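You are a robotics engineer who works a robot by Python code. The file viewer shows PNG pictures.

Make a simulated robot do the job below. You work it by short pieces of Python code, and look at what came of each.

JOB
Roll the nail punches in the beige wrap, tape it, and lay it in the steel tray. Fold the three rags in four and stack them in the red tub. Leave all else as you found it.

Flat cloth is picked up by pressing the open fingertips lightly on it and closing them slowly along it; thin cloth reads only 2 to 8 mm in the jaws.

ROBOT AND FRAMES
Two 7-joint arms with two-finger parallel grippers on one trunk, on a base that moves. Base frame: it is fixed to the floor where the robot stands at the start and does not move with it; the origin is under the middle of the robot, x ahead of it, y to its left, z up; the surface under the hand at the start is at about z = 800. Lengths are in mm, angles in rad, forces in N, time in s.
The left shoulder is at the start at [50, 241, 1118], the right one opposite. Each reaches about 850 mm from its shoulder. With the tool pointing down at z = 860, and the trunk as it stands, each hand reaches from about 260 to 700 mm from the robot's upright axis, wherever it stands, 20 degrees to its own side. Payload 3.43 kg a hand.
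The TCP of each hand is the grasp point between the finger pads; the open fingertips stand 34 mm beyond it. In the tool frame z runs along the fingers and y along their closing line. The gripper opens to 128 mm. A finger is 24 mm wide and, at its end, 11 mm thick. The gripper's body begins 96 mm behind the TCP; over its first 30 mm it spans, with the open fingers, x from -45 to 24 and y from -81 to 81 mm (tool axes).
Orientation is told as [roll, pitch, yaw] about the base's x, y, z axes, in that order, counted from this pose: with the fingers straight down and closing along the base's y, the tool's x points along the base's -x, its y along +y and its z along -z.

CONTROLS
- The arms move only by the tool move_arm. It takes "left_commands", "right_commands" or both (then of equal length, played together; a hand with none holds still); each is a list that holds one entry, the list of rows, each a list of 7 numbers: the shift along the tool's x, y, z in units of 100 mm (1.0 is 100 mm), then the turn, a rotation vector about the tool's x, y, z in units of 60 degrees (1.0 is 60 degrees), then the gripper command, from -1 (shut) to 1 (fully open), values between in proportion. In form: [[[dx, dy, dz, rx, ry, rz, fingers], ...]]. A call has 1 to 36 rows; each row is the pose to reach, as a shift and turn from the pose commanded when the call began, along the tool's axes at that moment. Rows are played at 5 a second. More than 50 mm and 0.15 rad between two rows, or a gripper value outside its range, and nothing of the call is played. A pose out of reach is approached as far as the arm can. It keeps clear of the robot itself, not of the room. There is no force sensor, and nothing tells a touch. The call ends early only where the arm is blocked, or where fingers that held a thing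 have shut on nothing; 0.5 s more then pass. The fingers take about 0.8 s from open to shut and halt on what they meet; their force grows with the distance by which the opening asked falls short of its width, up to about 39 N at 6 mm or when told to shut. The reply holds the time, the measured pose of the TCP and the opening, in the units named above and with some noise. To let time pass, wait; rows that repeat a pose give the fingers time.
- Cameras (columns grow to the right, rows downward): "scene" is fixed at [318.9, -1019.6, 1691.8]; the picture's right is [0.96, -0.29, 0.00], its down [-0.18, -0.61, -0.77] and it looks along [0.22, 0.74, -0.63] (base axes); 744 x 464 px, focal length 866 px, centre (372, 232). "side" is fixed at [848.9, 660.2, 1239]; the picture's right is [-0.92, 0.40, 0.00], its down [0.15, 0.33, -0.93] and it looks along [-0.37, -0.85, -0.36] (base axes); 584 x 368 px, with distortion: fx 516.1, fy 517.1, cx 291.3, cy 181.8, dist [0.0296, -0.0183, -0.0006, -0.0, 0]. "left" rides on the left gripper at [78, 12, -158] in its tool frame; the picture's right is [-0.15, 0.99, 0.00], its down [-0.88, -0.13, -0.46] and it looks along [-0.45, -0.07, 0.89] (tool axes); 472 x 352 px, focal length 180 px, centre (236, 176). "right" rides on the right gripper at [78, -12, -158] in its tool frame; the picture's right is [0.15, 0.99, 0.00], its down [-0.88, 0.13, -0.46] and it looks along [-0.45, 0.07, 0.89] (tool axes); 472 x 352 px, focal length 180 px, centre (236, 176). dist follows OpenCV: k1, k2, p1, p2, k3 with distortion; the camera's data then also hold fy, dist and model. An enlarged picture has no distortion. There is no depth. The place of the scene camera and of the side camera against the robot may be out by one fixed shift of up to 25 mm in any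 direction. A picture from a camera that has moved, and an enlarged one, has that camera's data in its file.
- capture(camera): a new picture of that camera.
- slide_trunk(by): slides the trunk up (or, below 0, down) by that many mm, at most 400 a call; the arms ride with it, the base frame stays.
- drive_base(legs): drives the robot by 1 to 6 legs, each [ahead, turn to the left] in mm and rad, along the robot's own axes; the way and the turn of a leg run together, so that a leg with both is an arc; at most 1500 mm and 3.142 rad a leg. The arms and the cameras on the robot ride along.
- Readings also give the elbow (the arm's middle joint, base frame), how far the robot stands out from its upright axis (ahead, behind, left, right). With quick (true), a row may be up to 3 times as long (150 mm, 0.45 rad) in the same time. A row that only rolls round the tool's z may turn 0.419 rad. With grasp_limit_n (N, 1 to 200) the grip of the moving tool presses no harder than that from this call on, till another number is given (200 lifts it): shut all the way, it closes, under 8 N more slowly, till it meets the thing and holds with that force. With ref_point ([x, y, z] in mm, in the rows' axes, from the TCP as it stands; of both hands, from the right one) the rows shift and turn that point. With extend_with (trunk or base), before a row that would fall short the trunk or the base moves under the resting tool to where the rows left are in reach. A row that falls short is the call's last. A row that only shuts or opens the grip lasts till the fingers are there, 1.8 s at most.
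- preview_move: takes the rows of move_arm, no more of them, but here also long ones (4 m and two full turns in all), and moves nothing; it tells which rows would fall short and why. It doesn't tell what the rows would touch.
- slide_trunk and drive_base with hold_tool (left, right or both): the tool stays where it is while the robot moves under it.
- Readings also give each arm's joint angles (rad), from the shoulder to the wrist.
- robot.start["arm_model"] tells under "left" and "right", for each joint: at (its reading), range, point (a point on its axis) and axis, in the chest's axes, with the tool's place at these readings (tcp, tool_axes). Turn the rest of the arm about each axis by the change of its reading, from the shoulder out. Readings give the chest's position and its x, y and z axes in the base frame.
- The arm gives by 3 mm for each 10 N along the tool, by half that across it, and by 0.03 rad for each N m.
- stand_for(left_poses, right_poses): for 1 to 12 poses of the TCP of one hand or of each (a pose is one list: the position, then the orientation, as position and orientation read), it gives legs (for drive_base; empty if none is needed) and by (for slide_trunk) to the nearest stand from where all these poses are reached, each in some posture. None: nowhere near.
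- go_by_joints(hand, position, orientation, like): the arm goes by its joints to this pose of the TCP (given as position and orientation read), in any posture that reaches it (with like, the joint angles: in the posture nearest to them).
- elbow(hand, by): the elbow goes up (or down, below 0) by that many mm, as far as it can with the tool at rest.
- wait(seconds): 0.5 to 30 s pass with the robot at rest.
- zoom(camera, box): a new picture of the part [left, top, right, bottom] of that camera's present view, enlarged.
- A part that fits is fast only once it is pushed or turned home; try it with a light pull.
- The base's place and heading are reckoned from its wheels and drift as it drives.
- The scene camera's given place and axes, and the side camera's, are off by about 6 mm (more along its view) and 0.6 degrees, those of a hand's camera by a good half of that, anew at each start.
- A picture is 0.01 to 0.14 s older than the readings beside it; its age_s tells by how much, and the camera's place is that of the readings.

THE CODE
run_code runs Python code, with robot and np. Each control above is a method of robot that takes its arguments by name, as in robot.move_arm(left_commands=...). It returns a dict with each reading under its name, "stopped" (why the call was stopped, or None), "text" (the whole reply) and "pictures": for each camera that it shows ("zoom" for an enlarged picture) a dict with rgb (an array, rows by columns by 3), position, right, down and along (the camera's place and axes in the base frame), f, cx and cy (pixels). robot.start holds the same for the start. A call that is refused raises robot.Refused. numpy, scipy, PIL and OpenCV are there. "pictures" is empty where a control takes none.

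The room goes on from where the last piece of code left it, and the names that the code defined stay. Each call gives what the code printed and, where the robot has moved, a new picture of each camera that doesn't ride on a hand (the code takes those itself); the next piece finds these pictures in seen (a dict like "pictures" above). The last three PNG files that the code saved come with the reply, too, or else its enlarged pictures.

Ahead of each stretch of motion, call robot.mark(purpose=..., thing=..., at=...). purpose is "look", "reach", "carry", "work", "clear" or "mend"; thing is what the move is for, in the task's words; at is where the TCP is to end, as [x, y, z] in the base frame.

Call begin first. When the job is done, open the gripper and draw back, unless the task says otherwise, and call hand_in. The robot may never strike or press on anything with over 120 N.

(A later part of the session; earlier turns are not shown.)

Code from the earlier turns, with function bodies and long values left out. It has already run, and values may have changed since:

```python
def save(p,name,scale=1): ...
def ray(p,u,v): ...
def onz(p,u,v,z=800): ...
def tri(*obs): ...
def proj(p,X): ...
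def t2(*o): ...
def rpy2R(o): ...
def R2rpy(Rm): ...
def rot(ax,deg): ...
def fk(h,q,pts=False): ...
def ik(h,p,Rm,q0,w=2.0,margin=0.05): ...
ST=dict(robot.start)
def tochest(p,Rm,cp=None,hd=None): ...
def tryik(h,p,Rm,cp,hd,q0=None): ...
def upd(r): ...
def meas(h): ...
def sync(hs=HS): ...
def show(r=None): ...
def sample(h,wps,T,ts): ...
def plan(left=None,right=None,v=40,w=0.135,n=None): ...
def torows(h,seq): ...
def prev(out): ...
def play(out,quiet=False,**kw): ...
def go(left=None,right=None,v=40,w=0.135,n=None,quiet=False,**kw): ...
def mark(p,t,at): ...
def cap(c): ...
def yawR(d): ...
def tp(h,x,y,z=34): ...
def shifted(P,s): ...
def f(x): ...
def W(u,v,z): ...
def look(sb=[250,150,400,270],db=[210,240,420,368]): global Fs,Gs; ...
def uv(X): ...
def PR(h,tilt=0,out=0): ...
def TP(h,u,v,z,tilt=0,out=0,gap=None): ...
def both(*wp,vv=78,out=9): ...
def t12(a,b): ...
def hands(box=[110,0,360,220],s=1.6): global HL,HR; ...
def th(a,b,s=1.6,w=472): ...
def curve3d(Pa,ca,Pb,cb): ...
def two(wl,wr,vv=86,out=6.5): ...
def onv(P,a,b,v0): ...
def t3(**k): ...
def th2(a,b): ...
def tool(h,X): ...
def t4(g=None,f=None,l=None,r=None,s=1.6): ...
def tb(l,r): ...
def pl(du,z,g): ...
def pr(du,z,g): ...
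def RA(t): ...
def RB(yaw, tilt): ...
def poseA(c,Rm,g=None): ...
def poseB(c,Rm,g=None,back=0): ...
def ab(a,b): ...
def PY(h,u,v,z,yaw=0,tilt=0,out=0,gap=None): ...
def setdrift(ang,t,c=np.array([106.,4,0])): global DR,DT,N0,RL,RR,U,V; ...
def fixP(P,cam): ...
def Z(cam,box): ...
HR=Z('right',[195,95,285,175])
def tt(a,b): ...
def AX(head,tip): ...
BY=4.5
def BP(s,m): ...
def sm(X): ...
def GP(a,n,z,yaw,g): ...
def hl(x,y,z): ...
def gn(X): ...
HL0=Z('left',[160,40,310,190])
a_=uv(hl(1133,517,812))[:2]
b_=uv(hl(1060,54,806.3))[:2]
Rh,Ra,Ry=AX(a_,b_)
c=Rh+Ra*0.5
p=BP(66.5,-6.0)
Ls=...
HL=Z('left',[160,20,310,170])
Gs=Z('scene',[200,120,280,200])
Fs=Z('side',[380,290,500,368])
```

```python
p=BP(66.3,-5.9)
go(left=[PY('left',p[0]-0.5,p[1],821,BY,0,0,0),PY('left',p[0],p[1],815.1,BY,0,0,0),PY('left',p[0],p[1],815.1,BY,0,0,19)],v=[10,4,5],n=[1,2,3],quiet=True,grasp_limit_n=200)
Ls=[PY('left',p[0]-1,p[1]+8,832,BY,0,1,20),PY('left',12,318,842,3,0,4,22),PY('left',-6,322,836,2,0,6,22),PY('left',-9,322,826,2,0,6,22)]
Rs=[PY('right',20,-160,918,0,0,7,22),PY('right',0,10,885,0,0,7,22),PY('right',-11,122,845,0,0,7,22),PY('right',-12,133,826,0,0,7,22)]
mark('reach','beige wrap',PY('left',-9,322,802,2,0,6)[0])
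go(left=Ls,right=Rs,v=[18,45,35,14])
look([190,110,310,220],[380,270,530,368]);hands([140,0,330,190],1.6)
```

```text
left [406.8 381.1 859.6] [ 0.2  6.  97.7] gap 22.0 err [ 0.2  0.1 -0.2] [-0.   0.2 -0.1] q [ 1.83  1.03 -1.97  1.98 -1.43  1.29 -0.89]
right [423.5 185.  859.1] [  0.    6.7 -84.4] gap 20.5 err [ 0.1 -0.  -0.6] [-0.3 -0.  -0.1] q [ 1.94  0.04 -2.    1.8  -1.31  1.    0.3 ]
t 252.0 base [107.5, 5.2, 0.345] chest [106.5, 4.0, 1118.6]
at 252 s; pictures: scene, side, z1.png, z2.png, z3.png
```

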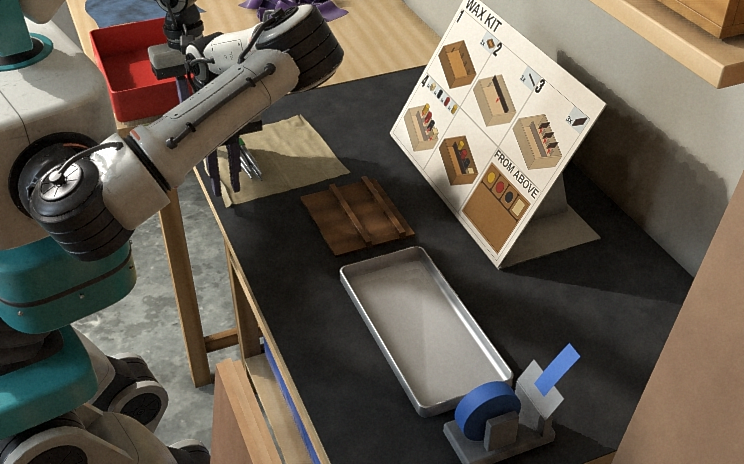

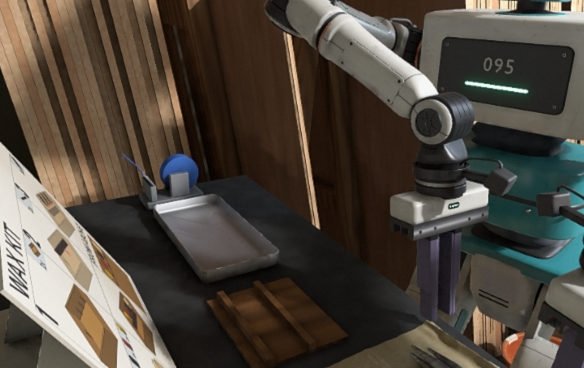

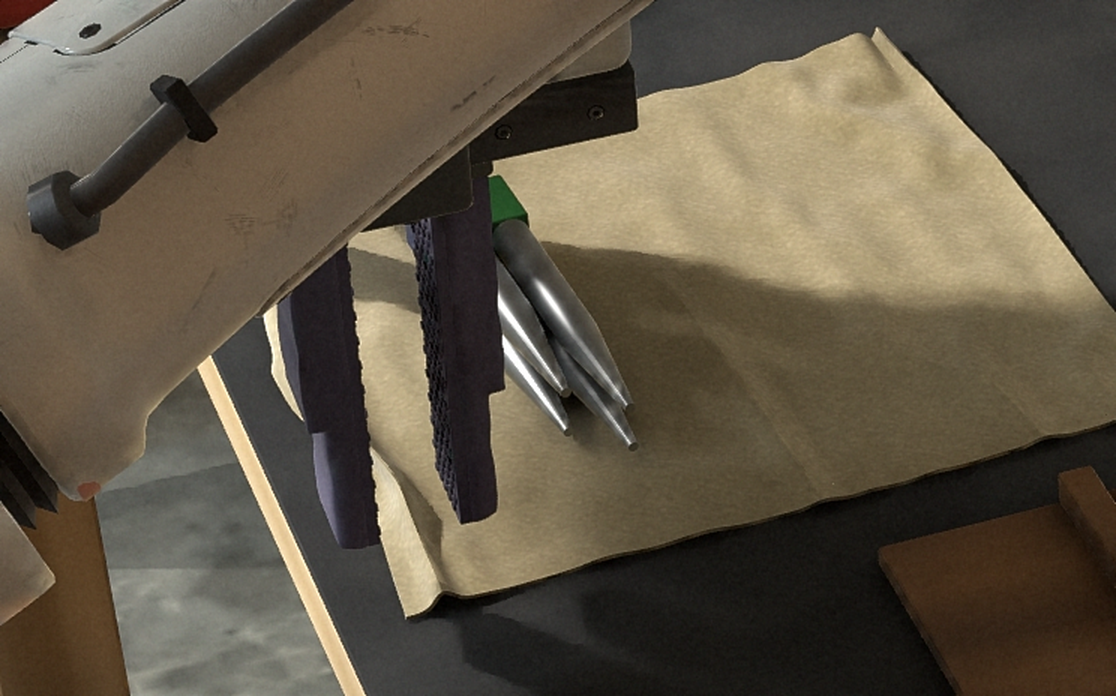

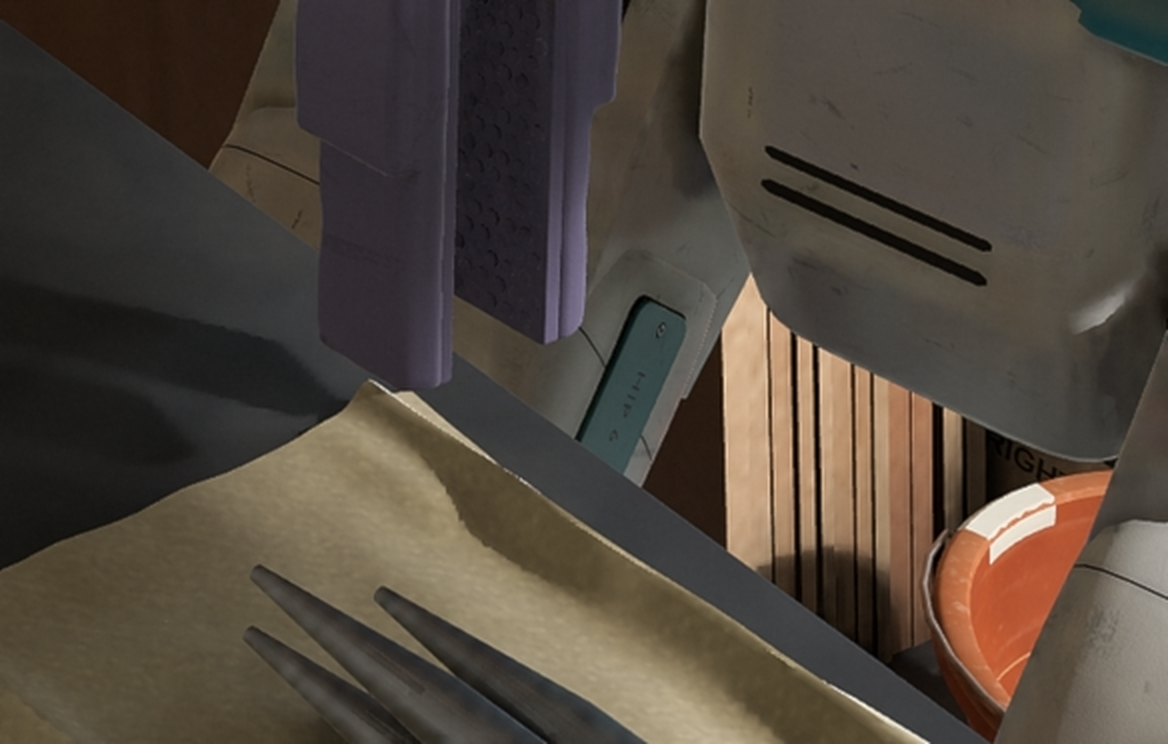

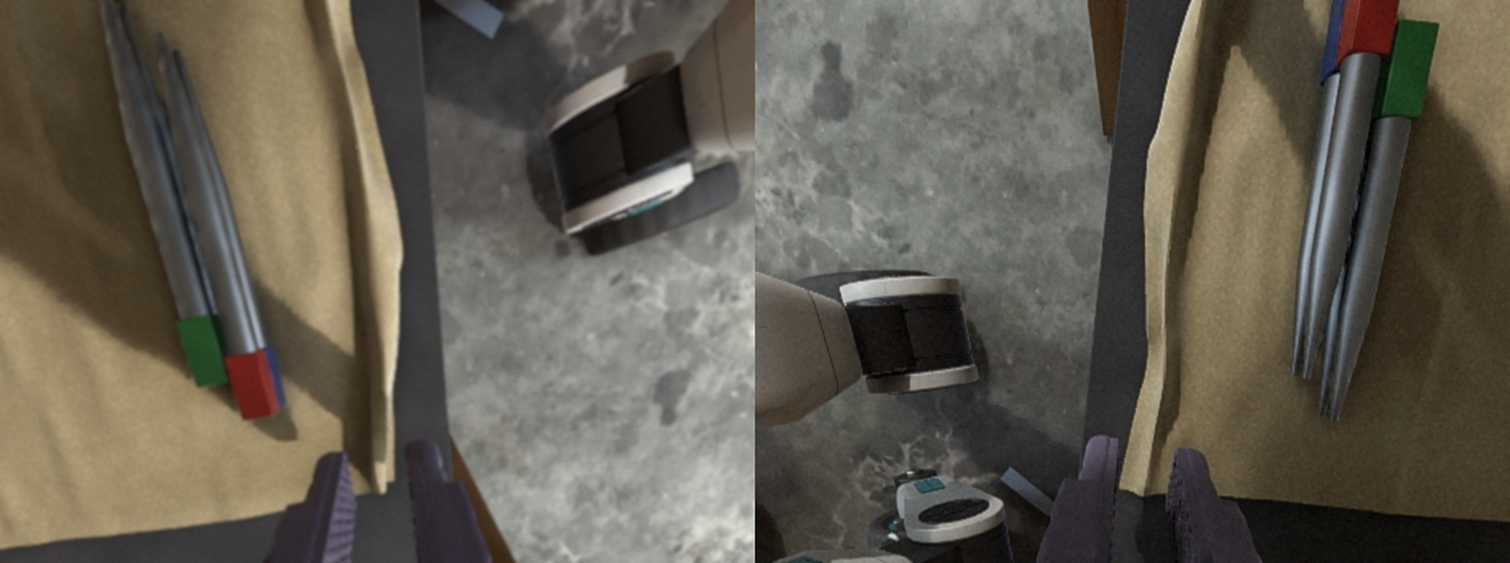

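```python
print(uv(onz(HL,381/1.6,490/1.6,812)),uv(onz(HL,395/1.6,478/1.6,801)),uv(onz(HL,372/1.6,493/1.6,801)))
print(uv(onz(HR,1143/1.6-472,495/1.6,807)),uv(onz(HR,1119/1.6-472,489/1.6,801)),uv(onz(HR,1155/1.6-472,495/1.6,801)),uv(onz(HR,1138/1.6-472,415/1.6,801)))
Ls=[PY('left',-10,323,812,2,0,6,19),PY('left',-10,323,802.4,2,0,6,17),PY('left',-8,323,802.2,2,0,6,12),PY('left',-7,323,802.2,2,0,6,0),PY('left',-7,323,802.2,2,0,6,0)]
Rs=[PY('right',-11.5,133,812,-3,0,7,19),PY('right',-11.5,133,801.3,-3,0,7,17),PY('right',-9,133,801.1,-3,0,7,12),PY('right',-5,133,801.1,-3,0,7,0),PY('right',-5,133,801.1,-3,0,7,0)]
go(left=Ls,right=Rs,v=[14,7,5,5,5],n=[1,2,1,2,2],grasp_limit_n=25)
look([190,110,310,220],[380,270,530,368]);hands([140,0,330,190],1.6)
```

```text
[ -8.5 332.5 812. ] [-14.7 331.2 801. ] [ -3.9 337.  801. ]
[ -6.4 119.4 807. ] [-16.8 118.8 801. ] [-6.000e-01  1.183e+02  8.010e+02] [-13.2 152.  801. ]
left [407.7 381.8 836.8] [ 0.   5.9 97.7] gap 2.5 err [-0.8 -0.4  0.8] [ 0.1  0.  -0. ] q [ 1.78  1.02 -1.99  1.97 -1.48  1.25 -0.89]
right [429.9 185.7 836.5] [  0.    7.1 -87.4] gap 1.8 err [-0.3  0.   1.7] [ 0.1  0.  -0.1] q [ 1.9   0.03 -2.04  1.78 -1.36  0.95  0.36]
t 254.2 base [107.5, 5.2, 0.345] chest [106.1, 3.9, 1118.6]
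at 254 s; pictures: scene, side, z1.png, z2.png, z3.png
```

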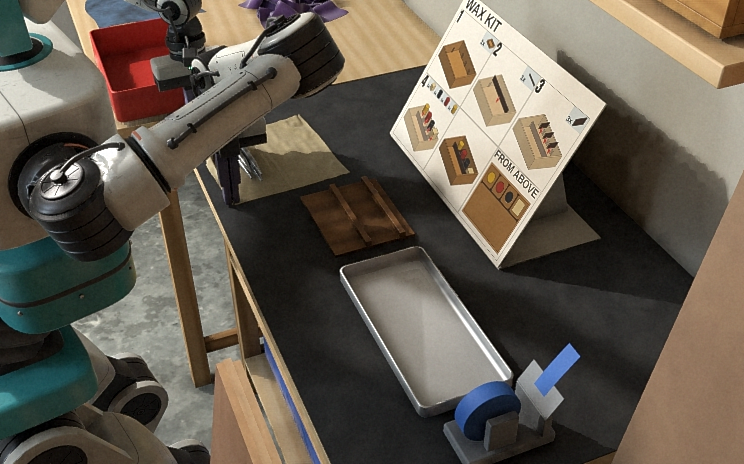

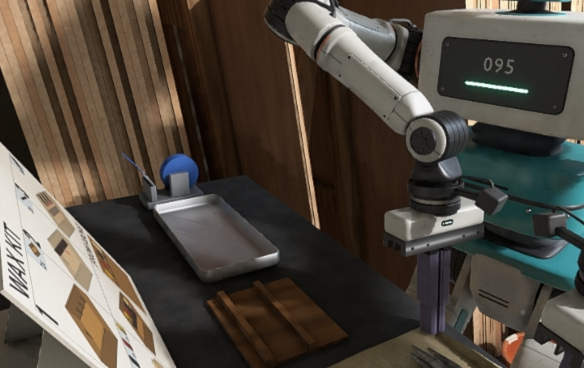

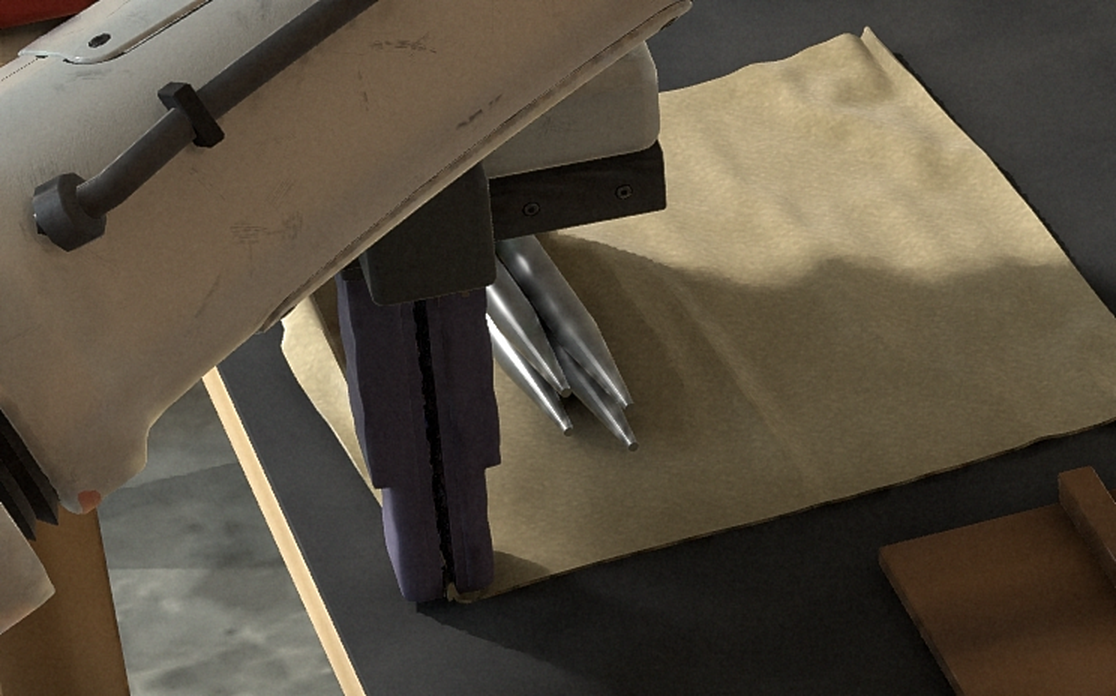

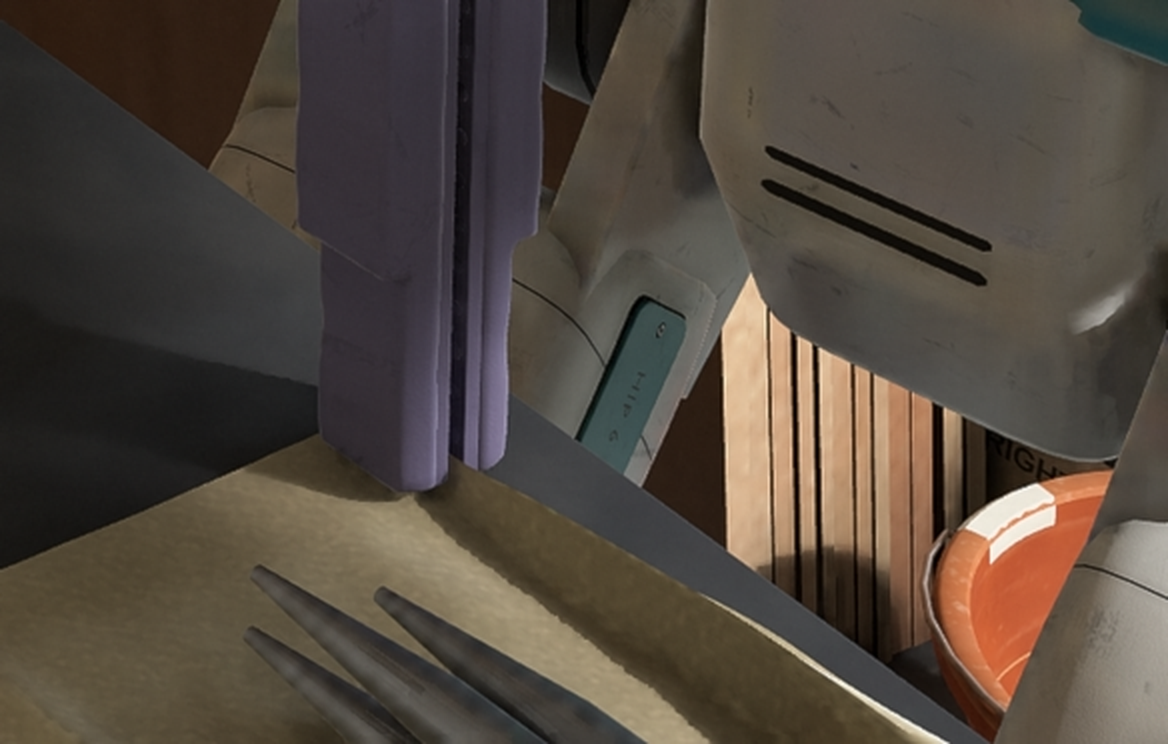

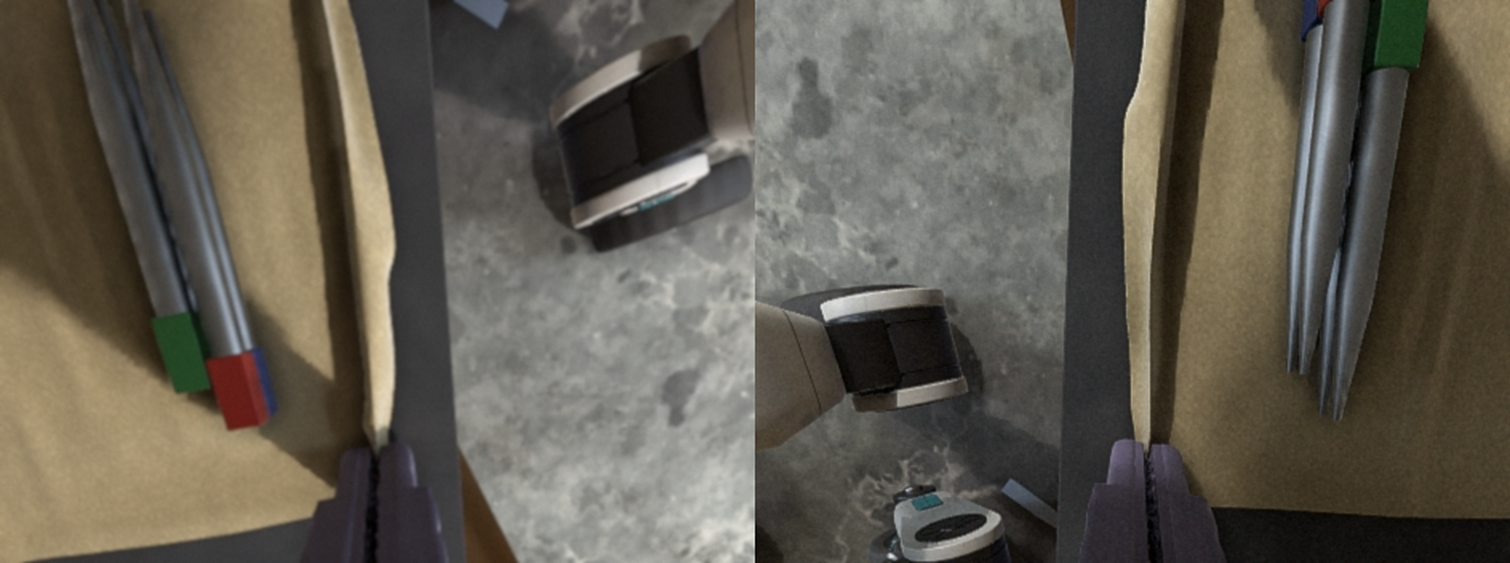

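```python
def BH(h,s,m,z,tilt=0,out=6,g=0,yaw=None):
    q=BP(s,m);return PY(h,q[0],q[1],z,BY if yaw is None else yaw,tilt,out,g)
Lp=[(-43,811),(-33,825),(-14,834),(-3,832),(2,828)]
Rp=[(-55,813),(-42,834),(-14,847),(4,841),(13,830)]
Ls=[BH('left',97.8,m,z,t,6,0,y) for (m,z),t,y in zip(Lp,[0,2,5,8,10],[2,2,4,6,7])]
Rs=[BH('right',-91.9,m,z,t,7,0,y) for (m,z),t,y in zip(Rp,[0,2,5,8,10],[-3,0,4,6,7])]
mark('work','beige wrap',Ls[-1][0])
go(left=Ls,right=Rs,v=[10,13,15,12,10],grasp_limit_n=200)
look([190,110,310,220],[380,270,530,368]);hands([140,0,330,190],1.6)
```

```text
left [460.  391.3 861.1] [ 10.    5.9 103.7] gap 2.2 err [-0.2 -0.5 -0.2] [ 0.  -0.  -0.1] q [ 1.78  0.79 -1.96  1.58 -1.23  1.42 -0.98]
right [506.8 200.1 862.9] [ -9.9   6.8 -78.7] gap 1.8 err [ 0.3  0.6 -0.3] [-0.  -0.2 -0.3] q [ 1.76  0.08 -1.92  1.35 -1.1   1.23 -0.3 ]
t 256.8 base [107.5, 5.2, 0.345] chest [106.4, 3.9, 1118.1]
at 257 s; pictures: scene, side, z1.png, z2.png, z3.png
```

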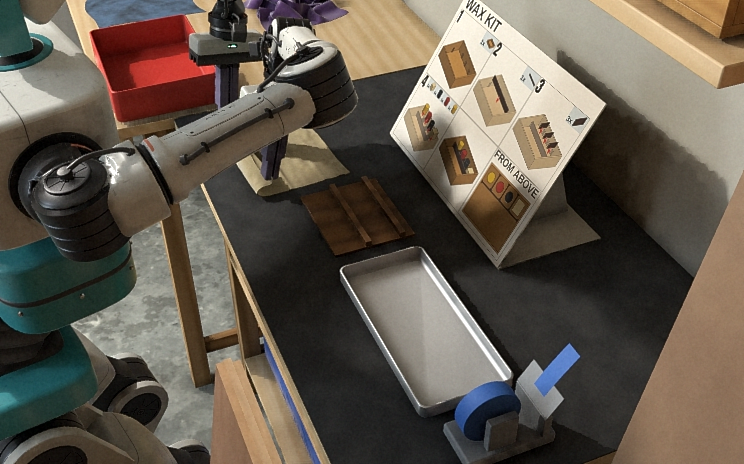

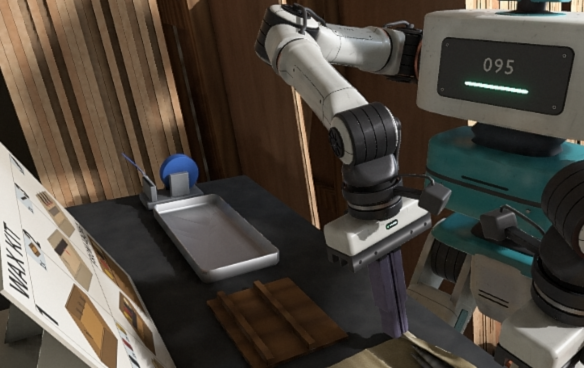

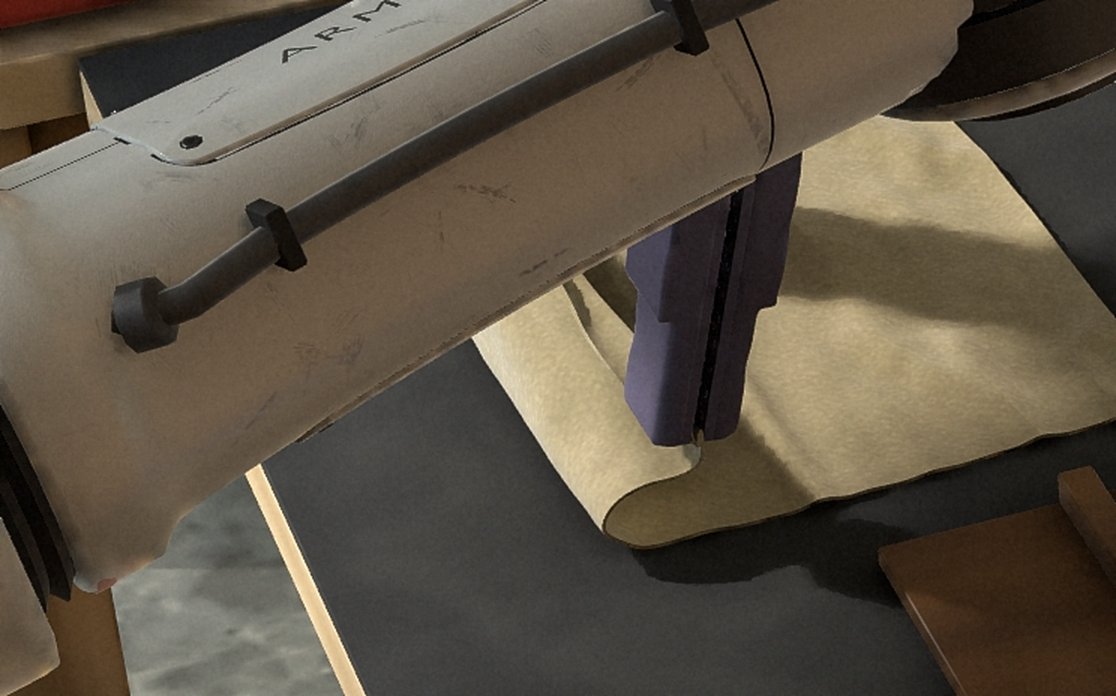

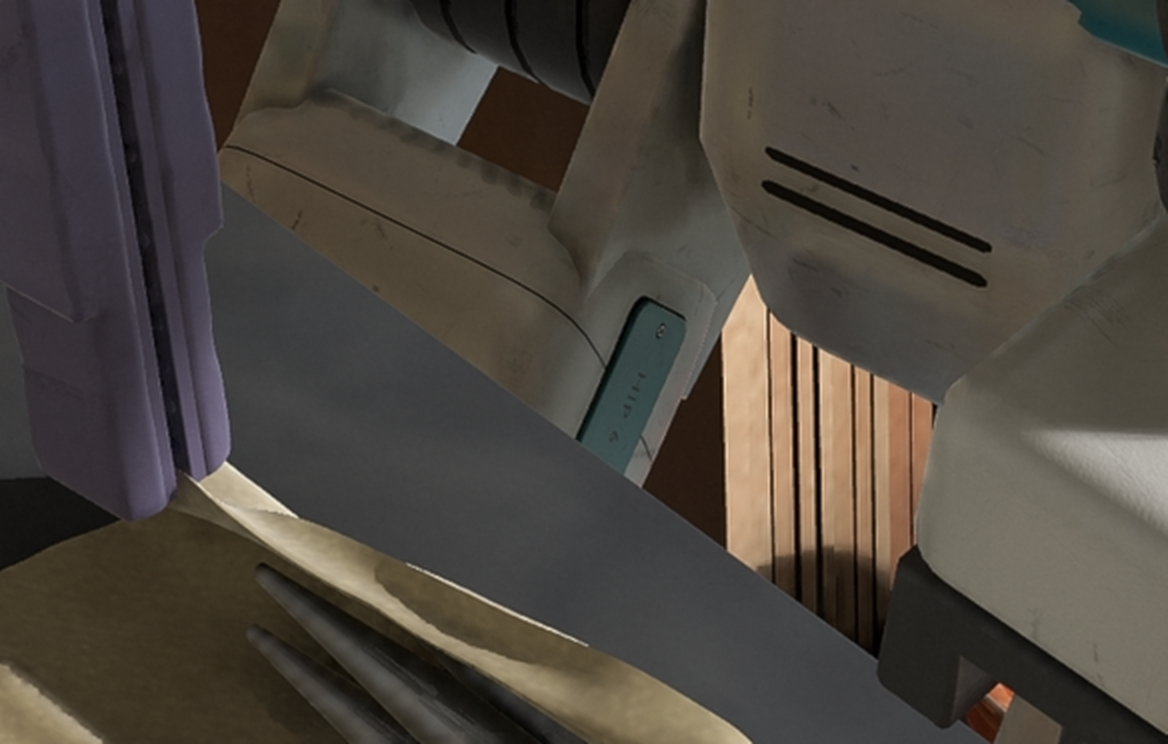

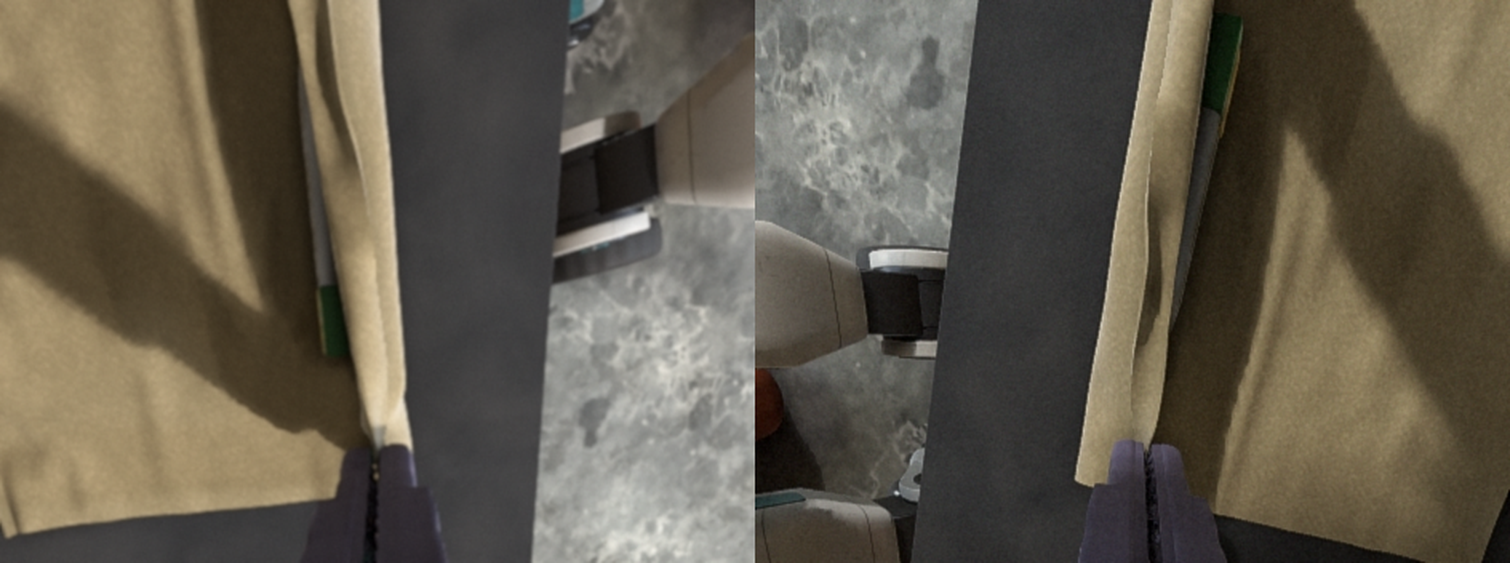

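```python
Ls=[BH('left',97.8,7,824,10,6,0,7),BH('left',97.8,9,821,8,6,0,7),BH('left',97.8,14,820,6,6,13,7),BH('left',97.8,34,817,4,6,14,7),BH('left',97.8,48,817,2,6,16,7)]
Rs=[BH('right',-91.9,21,823,10,7,0,7),BH('right',-91.9,26,817,8,7,0,7),BH('right',-91.9,31,816,6,7,13,7),BH('right',-91.9,48,813,4,7,14,7),BH('right',-91.9,60,813,2,7,16,7)]
go(left=Ls,right=Rs,v=[8,7,5,9,12],n=[1,1,3,1,1],grasp_limit_n=200)
look([210,110,330,220],[350,270,500,368]);hands([140,0,330,190],1.6)
```

```text
left [501.2 398.7 851.1] [  2.2   6.  102.8] gap 16.6 err [ 0.3 -0.2  0.3] [-0.1  0.2 -0.2] q [ 1.75  0.76 -1.94  1.53 -1.31  1.31 -1.  ]
right [548.1 206.9 846. ] [ -2.    6.9 -77.5] gap 15.8 err [-0.   0.1 -0.7] [-0.1 -0.  -0. ] q [ 1.75  0.06 -1.96  1.31 -1.21  1.15 -0.31]
t 259.8 base [107.5, 5.2, 0.345] chest [106.4, 4.0, 1118.1]
at 260 s; pictures: scene, side, z1.png, z2.png, z3.png
```

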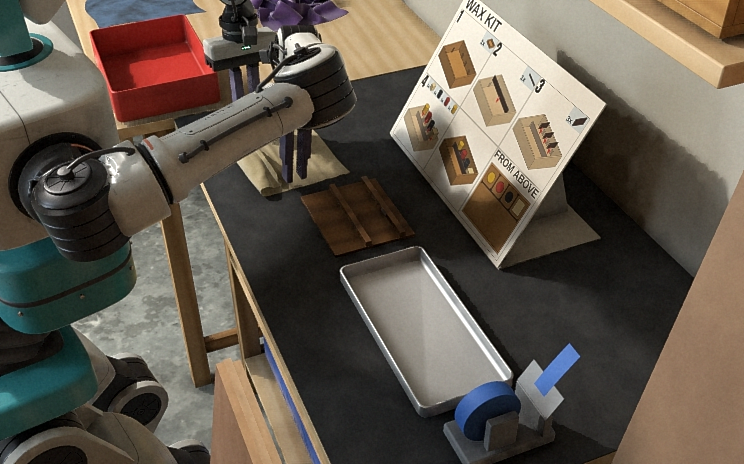

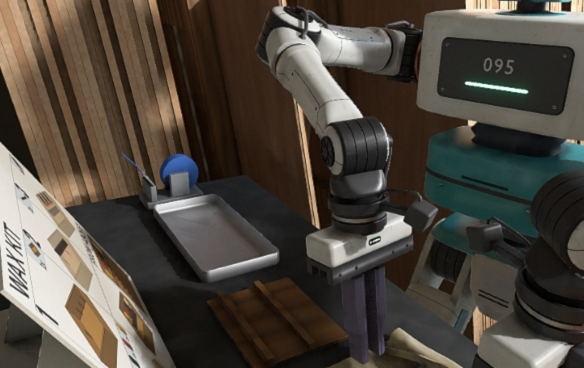

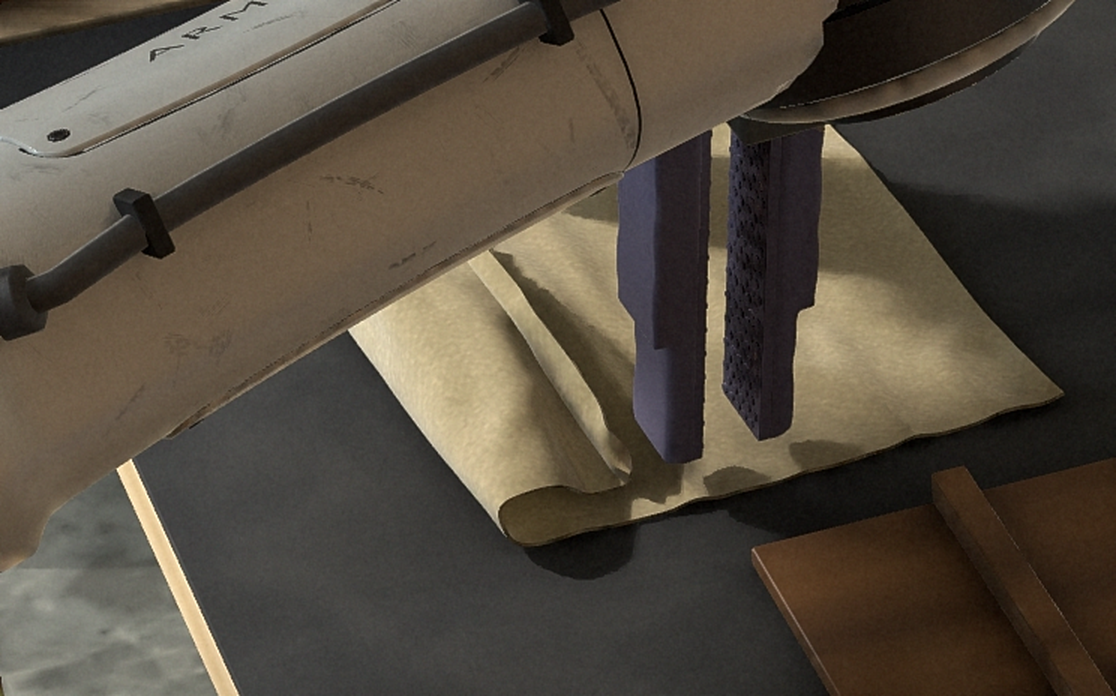

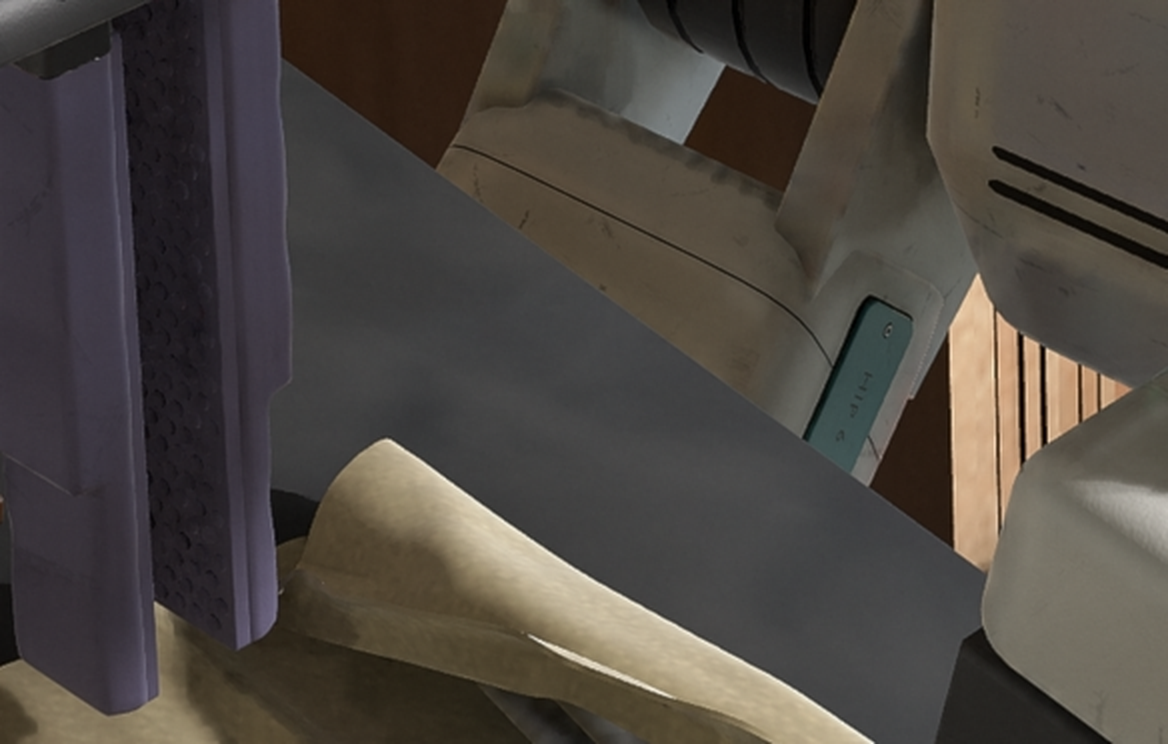

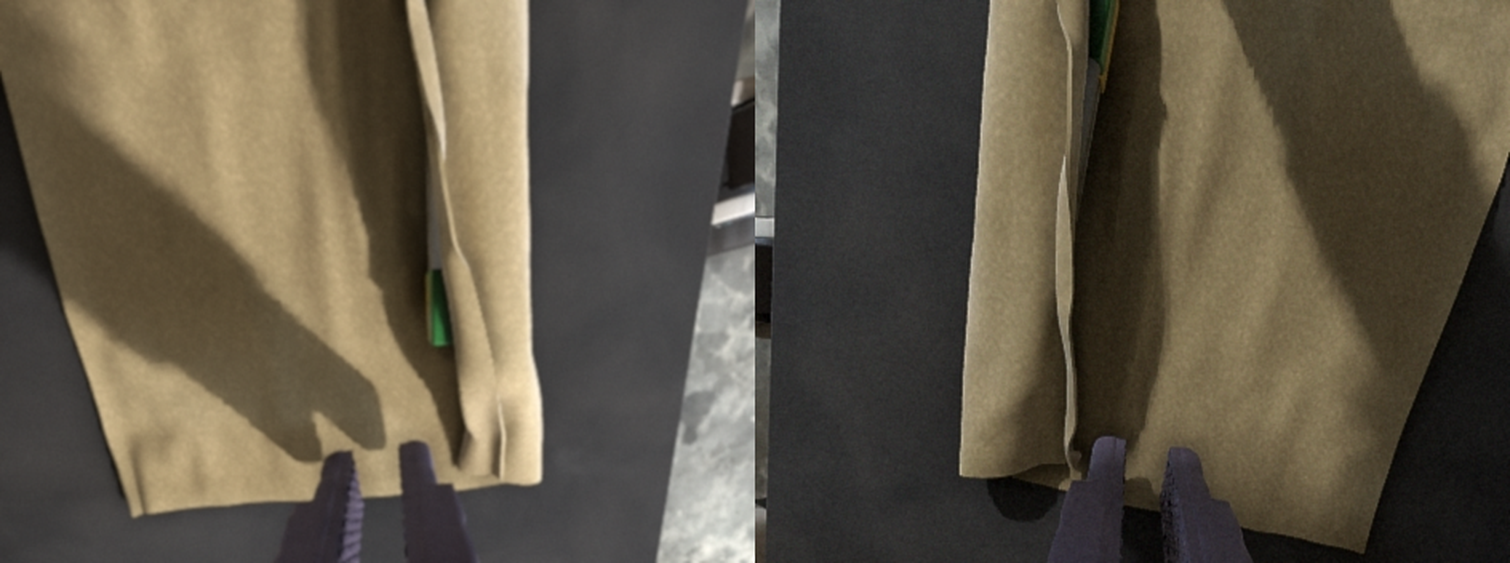

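```python
for p_ in [(133,516),(120,470),(95,390),(62,295),(0,70),(300,500)]: print('L',uv(onz(HL,p_[0]/1.6,p_[1]/1.6,801)),sm(onz(HL,p_[0]/1.6,p_[1]/1.6,801)))
for p_ in [(1364,551),(1385,445),(1445,310),(1505,175),(1250,527)]: print('R',uv(onz(HR,p_[0]/1.6-472,p_[1]/1.6,801)),sm(onz(HR,p_[0]/1.6-472,p_[1]/1.6,801)))
print('S',uv(onz(Gs,1063/1.5,394/1.5,801)))
print('green',sm(onz(HL,432/1.6,346/1.6,825.5)),sm(onz(HL,429/1.6,268/1.6,825.5)),'near',sm(onz(HL,530/1.6,300/1.6,818)),sm(onz(HL,530/1.6,60/1.6,818)),sm(onz(HL,541/1.6,480/1.6,812)),sm(onz(HR,960/1.6-472,470/1.6,812)))
Ls=[BH('left',97.8,70,828,0,6,18,7),PY('left',165,330,832,6,-4,6,18),PY('left',187,333,822,6,0,6,18)]
Rs=[BH('right',-91.9,85,826,0,7,18,7),PY('right',188,146,832,6,-4,7,18),PY('right',208,148,822,6,0,7,18)]
o=plan(left=Ls,right=Rs,v=[24,35,14]);prev(o)
mark('reach','beige wrap',PY('left',187,333,802,6,0,6)[0])
play(o)
look([220,100,370,200],[250,270,400,368]);hands([170,50,300,180],1.6)
```

```text
L [191.2 349.5 801. ] [108.7 154.6 801. ]
L [192.7 329.2 801. ] [ 88.3 154.5 801. ]
L [196.  296.7 801. ] [ 55.7 155.2 801. ]
L [200.7 262.3 801. ] [ 21.  157.2 801. ]
L [204.8 195.1 801. ] [-46.3 156.  801. ]
L [119.6 344.6 801. ] [109.4  82.8 801. ]
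R [216.3 133.2 801. ] [-108.9  162.7  801. ]
R [205.6 177.9 801. ] [-63.5 155.5 801. ]
R [205.6 229.9 801. ] [-11.7 159.6 801. ]
R [205.6 274.  801. ] [ 32.3 163.  801. ]
R [165.8 130.3 801. ] [-107.8  112.1  801. ]
S [212.6 133.4 801. ]
green [ 51.9  25.1 825.5] [ 27.7  24.4 825.5] near [ 40.8 -10.6 818. ] [-26.5 -10.9 818. ] [108.4 -16.4 812. ] [-103.4   -7.6  812. ]
6 rows: every row is in reach
left [599.8 410.7 855.5] [-1.000e-01  6.100e+00  1.016e+02] gap 16.6 err [-0.5 -0.8 -0.3] [-0.1 -0.1 -0.1] q [ 1.67  0.47 -1.9   0.99 -1.24  1.35 -1.24]
right [641.8 222.4 855.7] [  0.    7.  -78.2] gap 18.7 err [ 0.6  0.4 -0. ] [-0.  -0.   0.1] q [ 1.67 -0.05 -1.92  0.82 -1.18  1.28 -0.63]
t 261.6 base [107.5, 5.1, 0.345] chest [106.4, 3.9, 1117.7]
at 262 s; pictures: scene, side, z1.png, z2.png, z3.png
```

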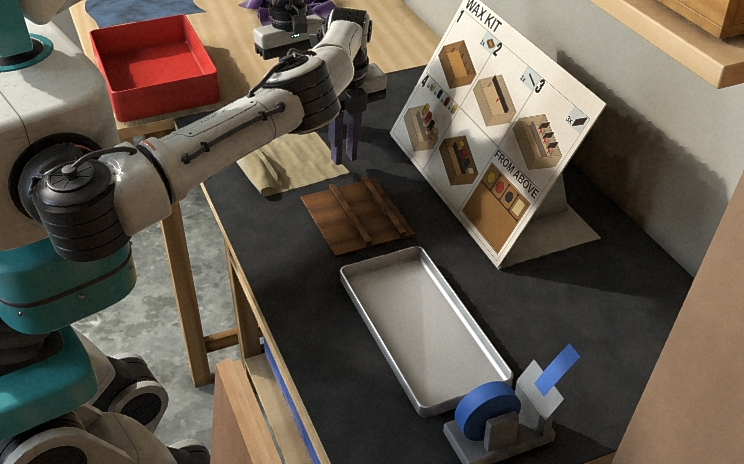

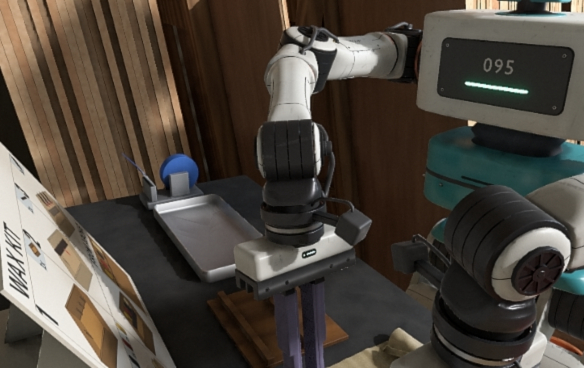

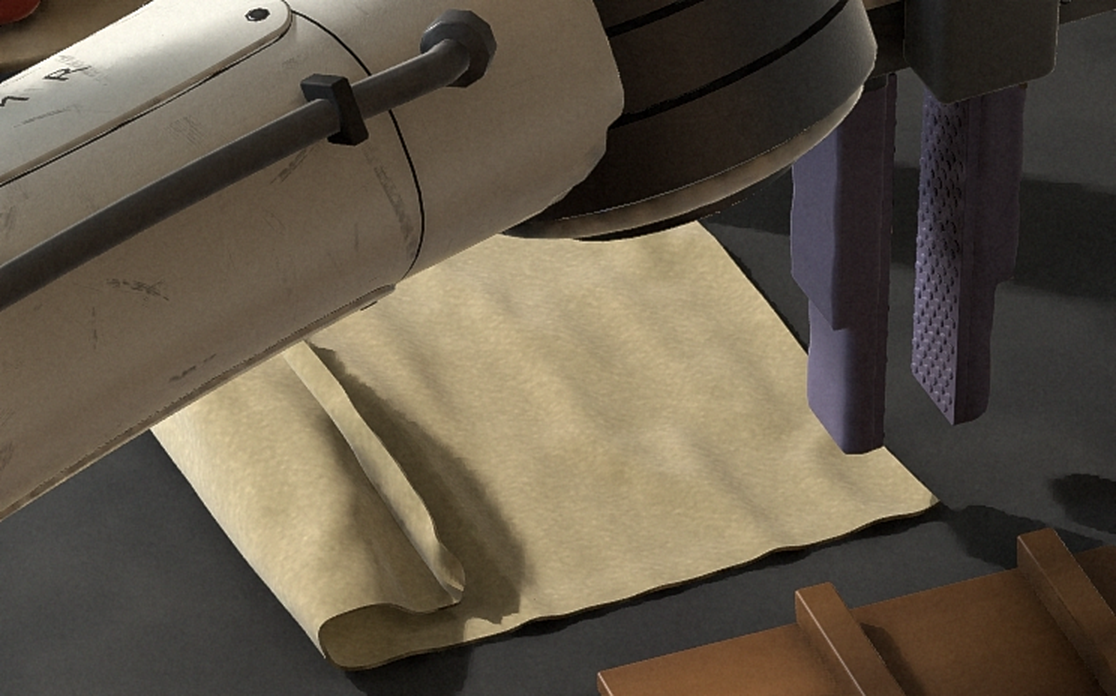

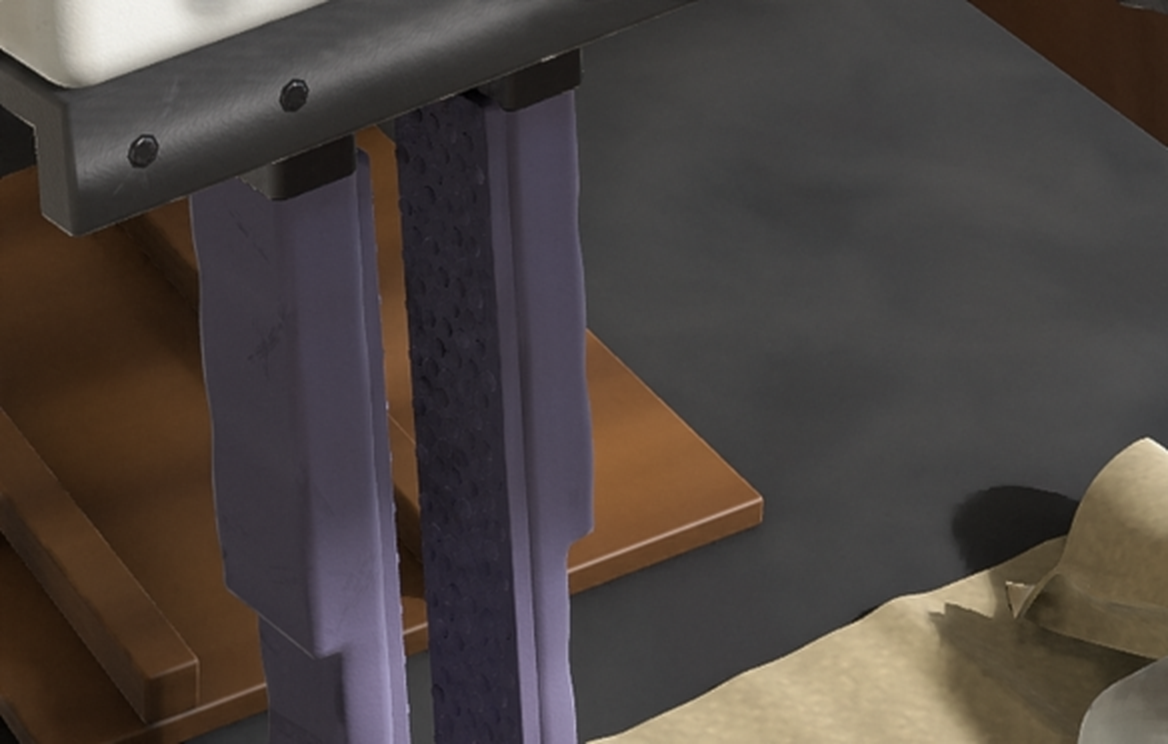

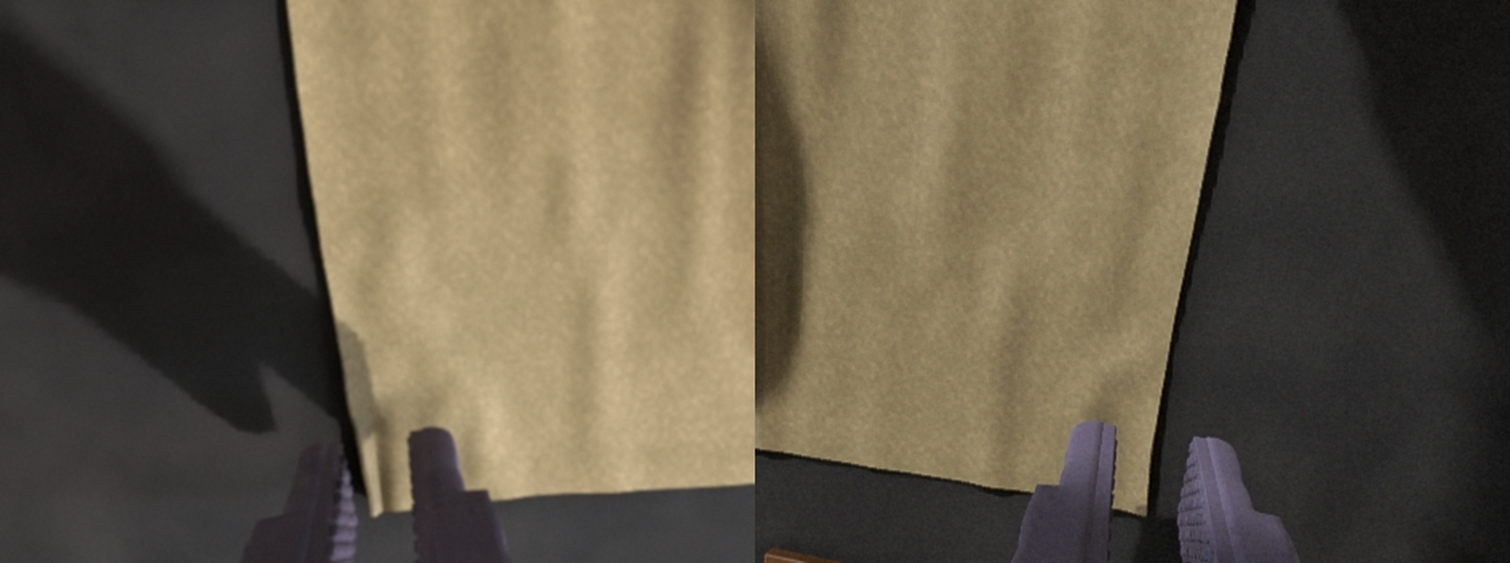

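```python
eL=[sm(onz(HL,x/1.6,y/1.6,802)) for x,y in [(370,517),(357,460),(343,390),(325,280)]]
eR=[sm(onz(HR,x/1.6-472,y/1.6,802)) for x,y in [(1147,516),(1152,460),(1163,390),(1185,280)]]
print(eL,eR,sm(tp('left',0,0)),sm(tp('right',0,0)))
```

```text
[array([109.5, 153.9, 802. ]), array([ 91.7, 155.4, 802. ]), array([ 71.2, 156.7, 802. ]), array([ 41.8, 157.4, 802. ])] [array([-109.6,  162.3,  802. ]), array([-92.6, 160.6, 802. ]), array([-72.2, 160.1, 802. ]), array([-42.4, 160.5, 802. ])] [ 91.8 148.6 821.7] [-93.1 156.2 822. ]
at 262 s; pictures: none, as the robot has not moved
```

```python
Ls=[BH('left',93,145,810,0,6,17,5),BH('left',93,145,801.2,0,6,17,5),BH('left',93,142.5,801.0,0,6,12,5),BH('left',93,137.6,801.0,0,6,0,5),BH('left',93,137.6,801.0,0,6,0,5)]
Rs=[BH('right',-93.5,146,810,0,7,18,5),BH('right',-93.5,146,801.2,0,7,18,5),BH('right',-93.5,143,801.0,0,7,12,5),BH('right',-93.5,137.8,801.0,0,7,0,5),BH('right',-93.5,137.8,801.0,0,7,0,5)]
go(left=Ls,right=Rs,v=[13,6,5,5,5],n=[1,2,1,3,2],grasp_limit_n=25)
look([290,120,370,190],[250,270,400,368]);hands([190,80,280,170],1.6)
```

```text
left [589.6 409.4 836.4] [1.000e-01 6.100e+00 1.005e+02] gap 2.2 err [ 0.7 -0.5  1.6] [-0.1  0.1 -0.2] q [ 1.65  0.49 -1.9   1.04 -1.25  1.31 -1.24]
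right [624.5 219.5 836.7] [  0.4   6.9 -79.1] gap 2.2 err [0.8 0.7 2. ] [-0.  -0.4  0.1] q [ 1.66 -0.02 -1.95  0.94 -1.21  1.22 -0.53]
t 264.6 base [107.5, 5.2, 0.345] chest [106.1, 3.7, 1117.7]
at 265 s; pictures: scene, side, z1.png, z2.png, z3.png
```

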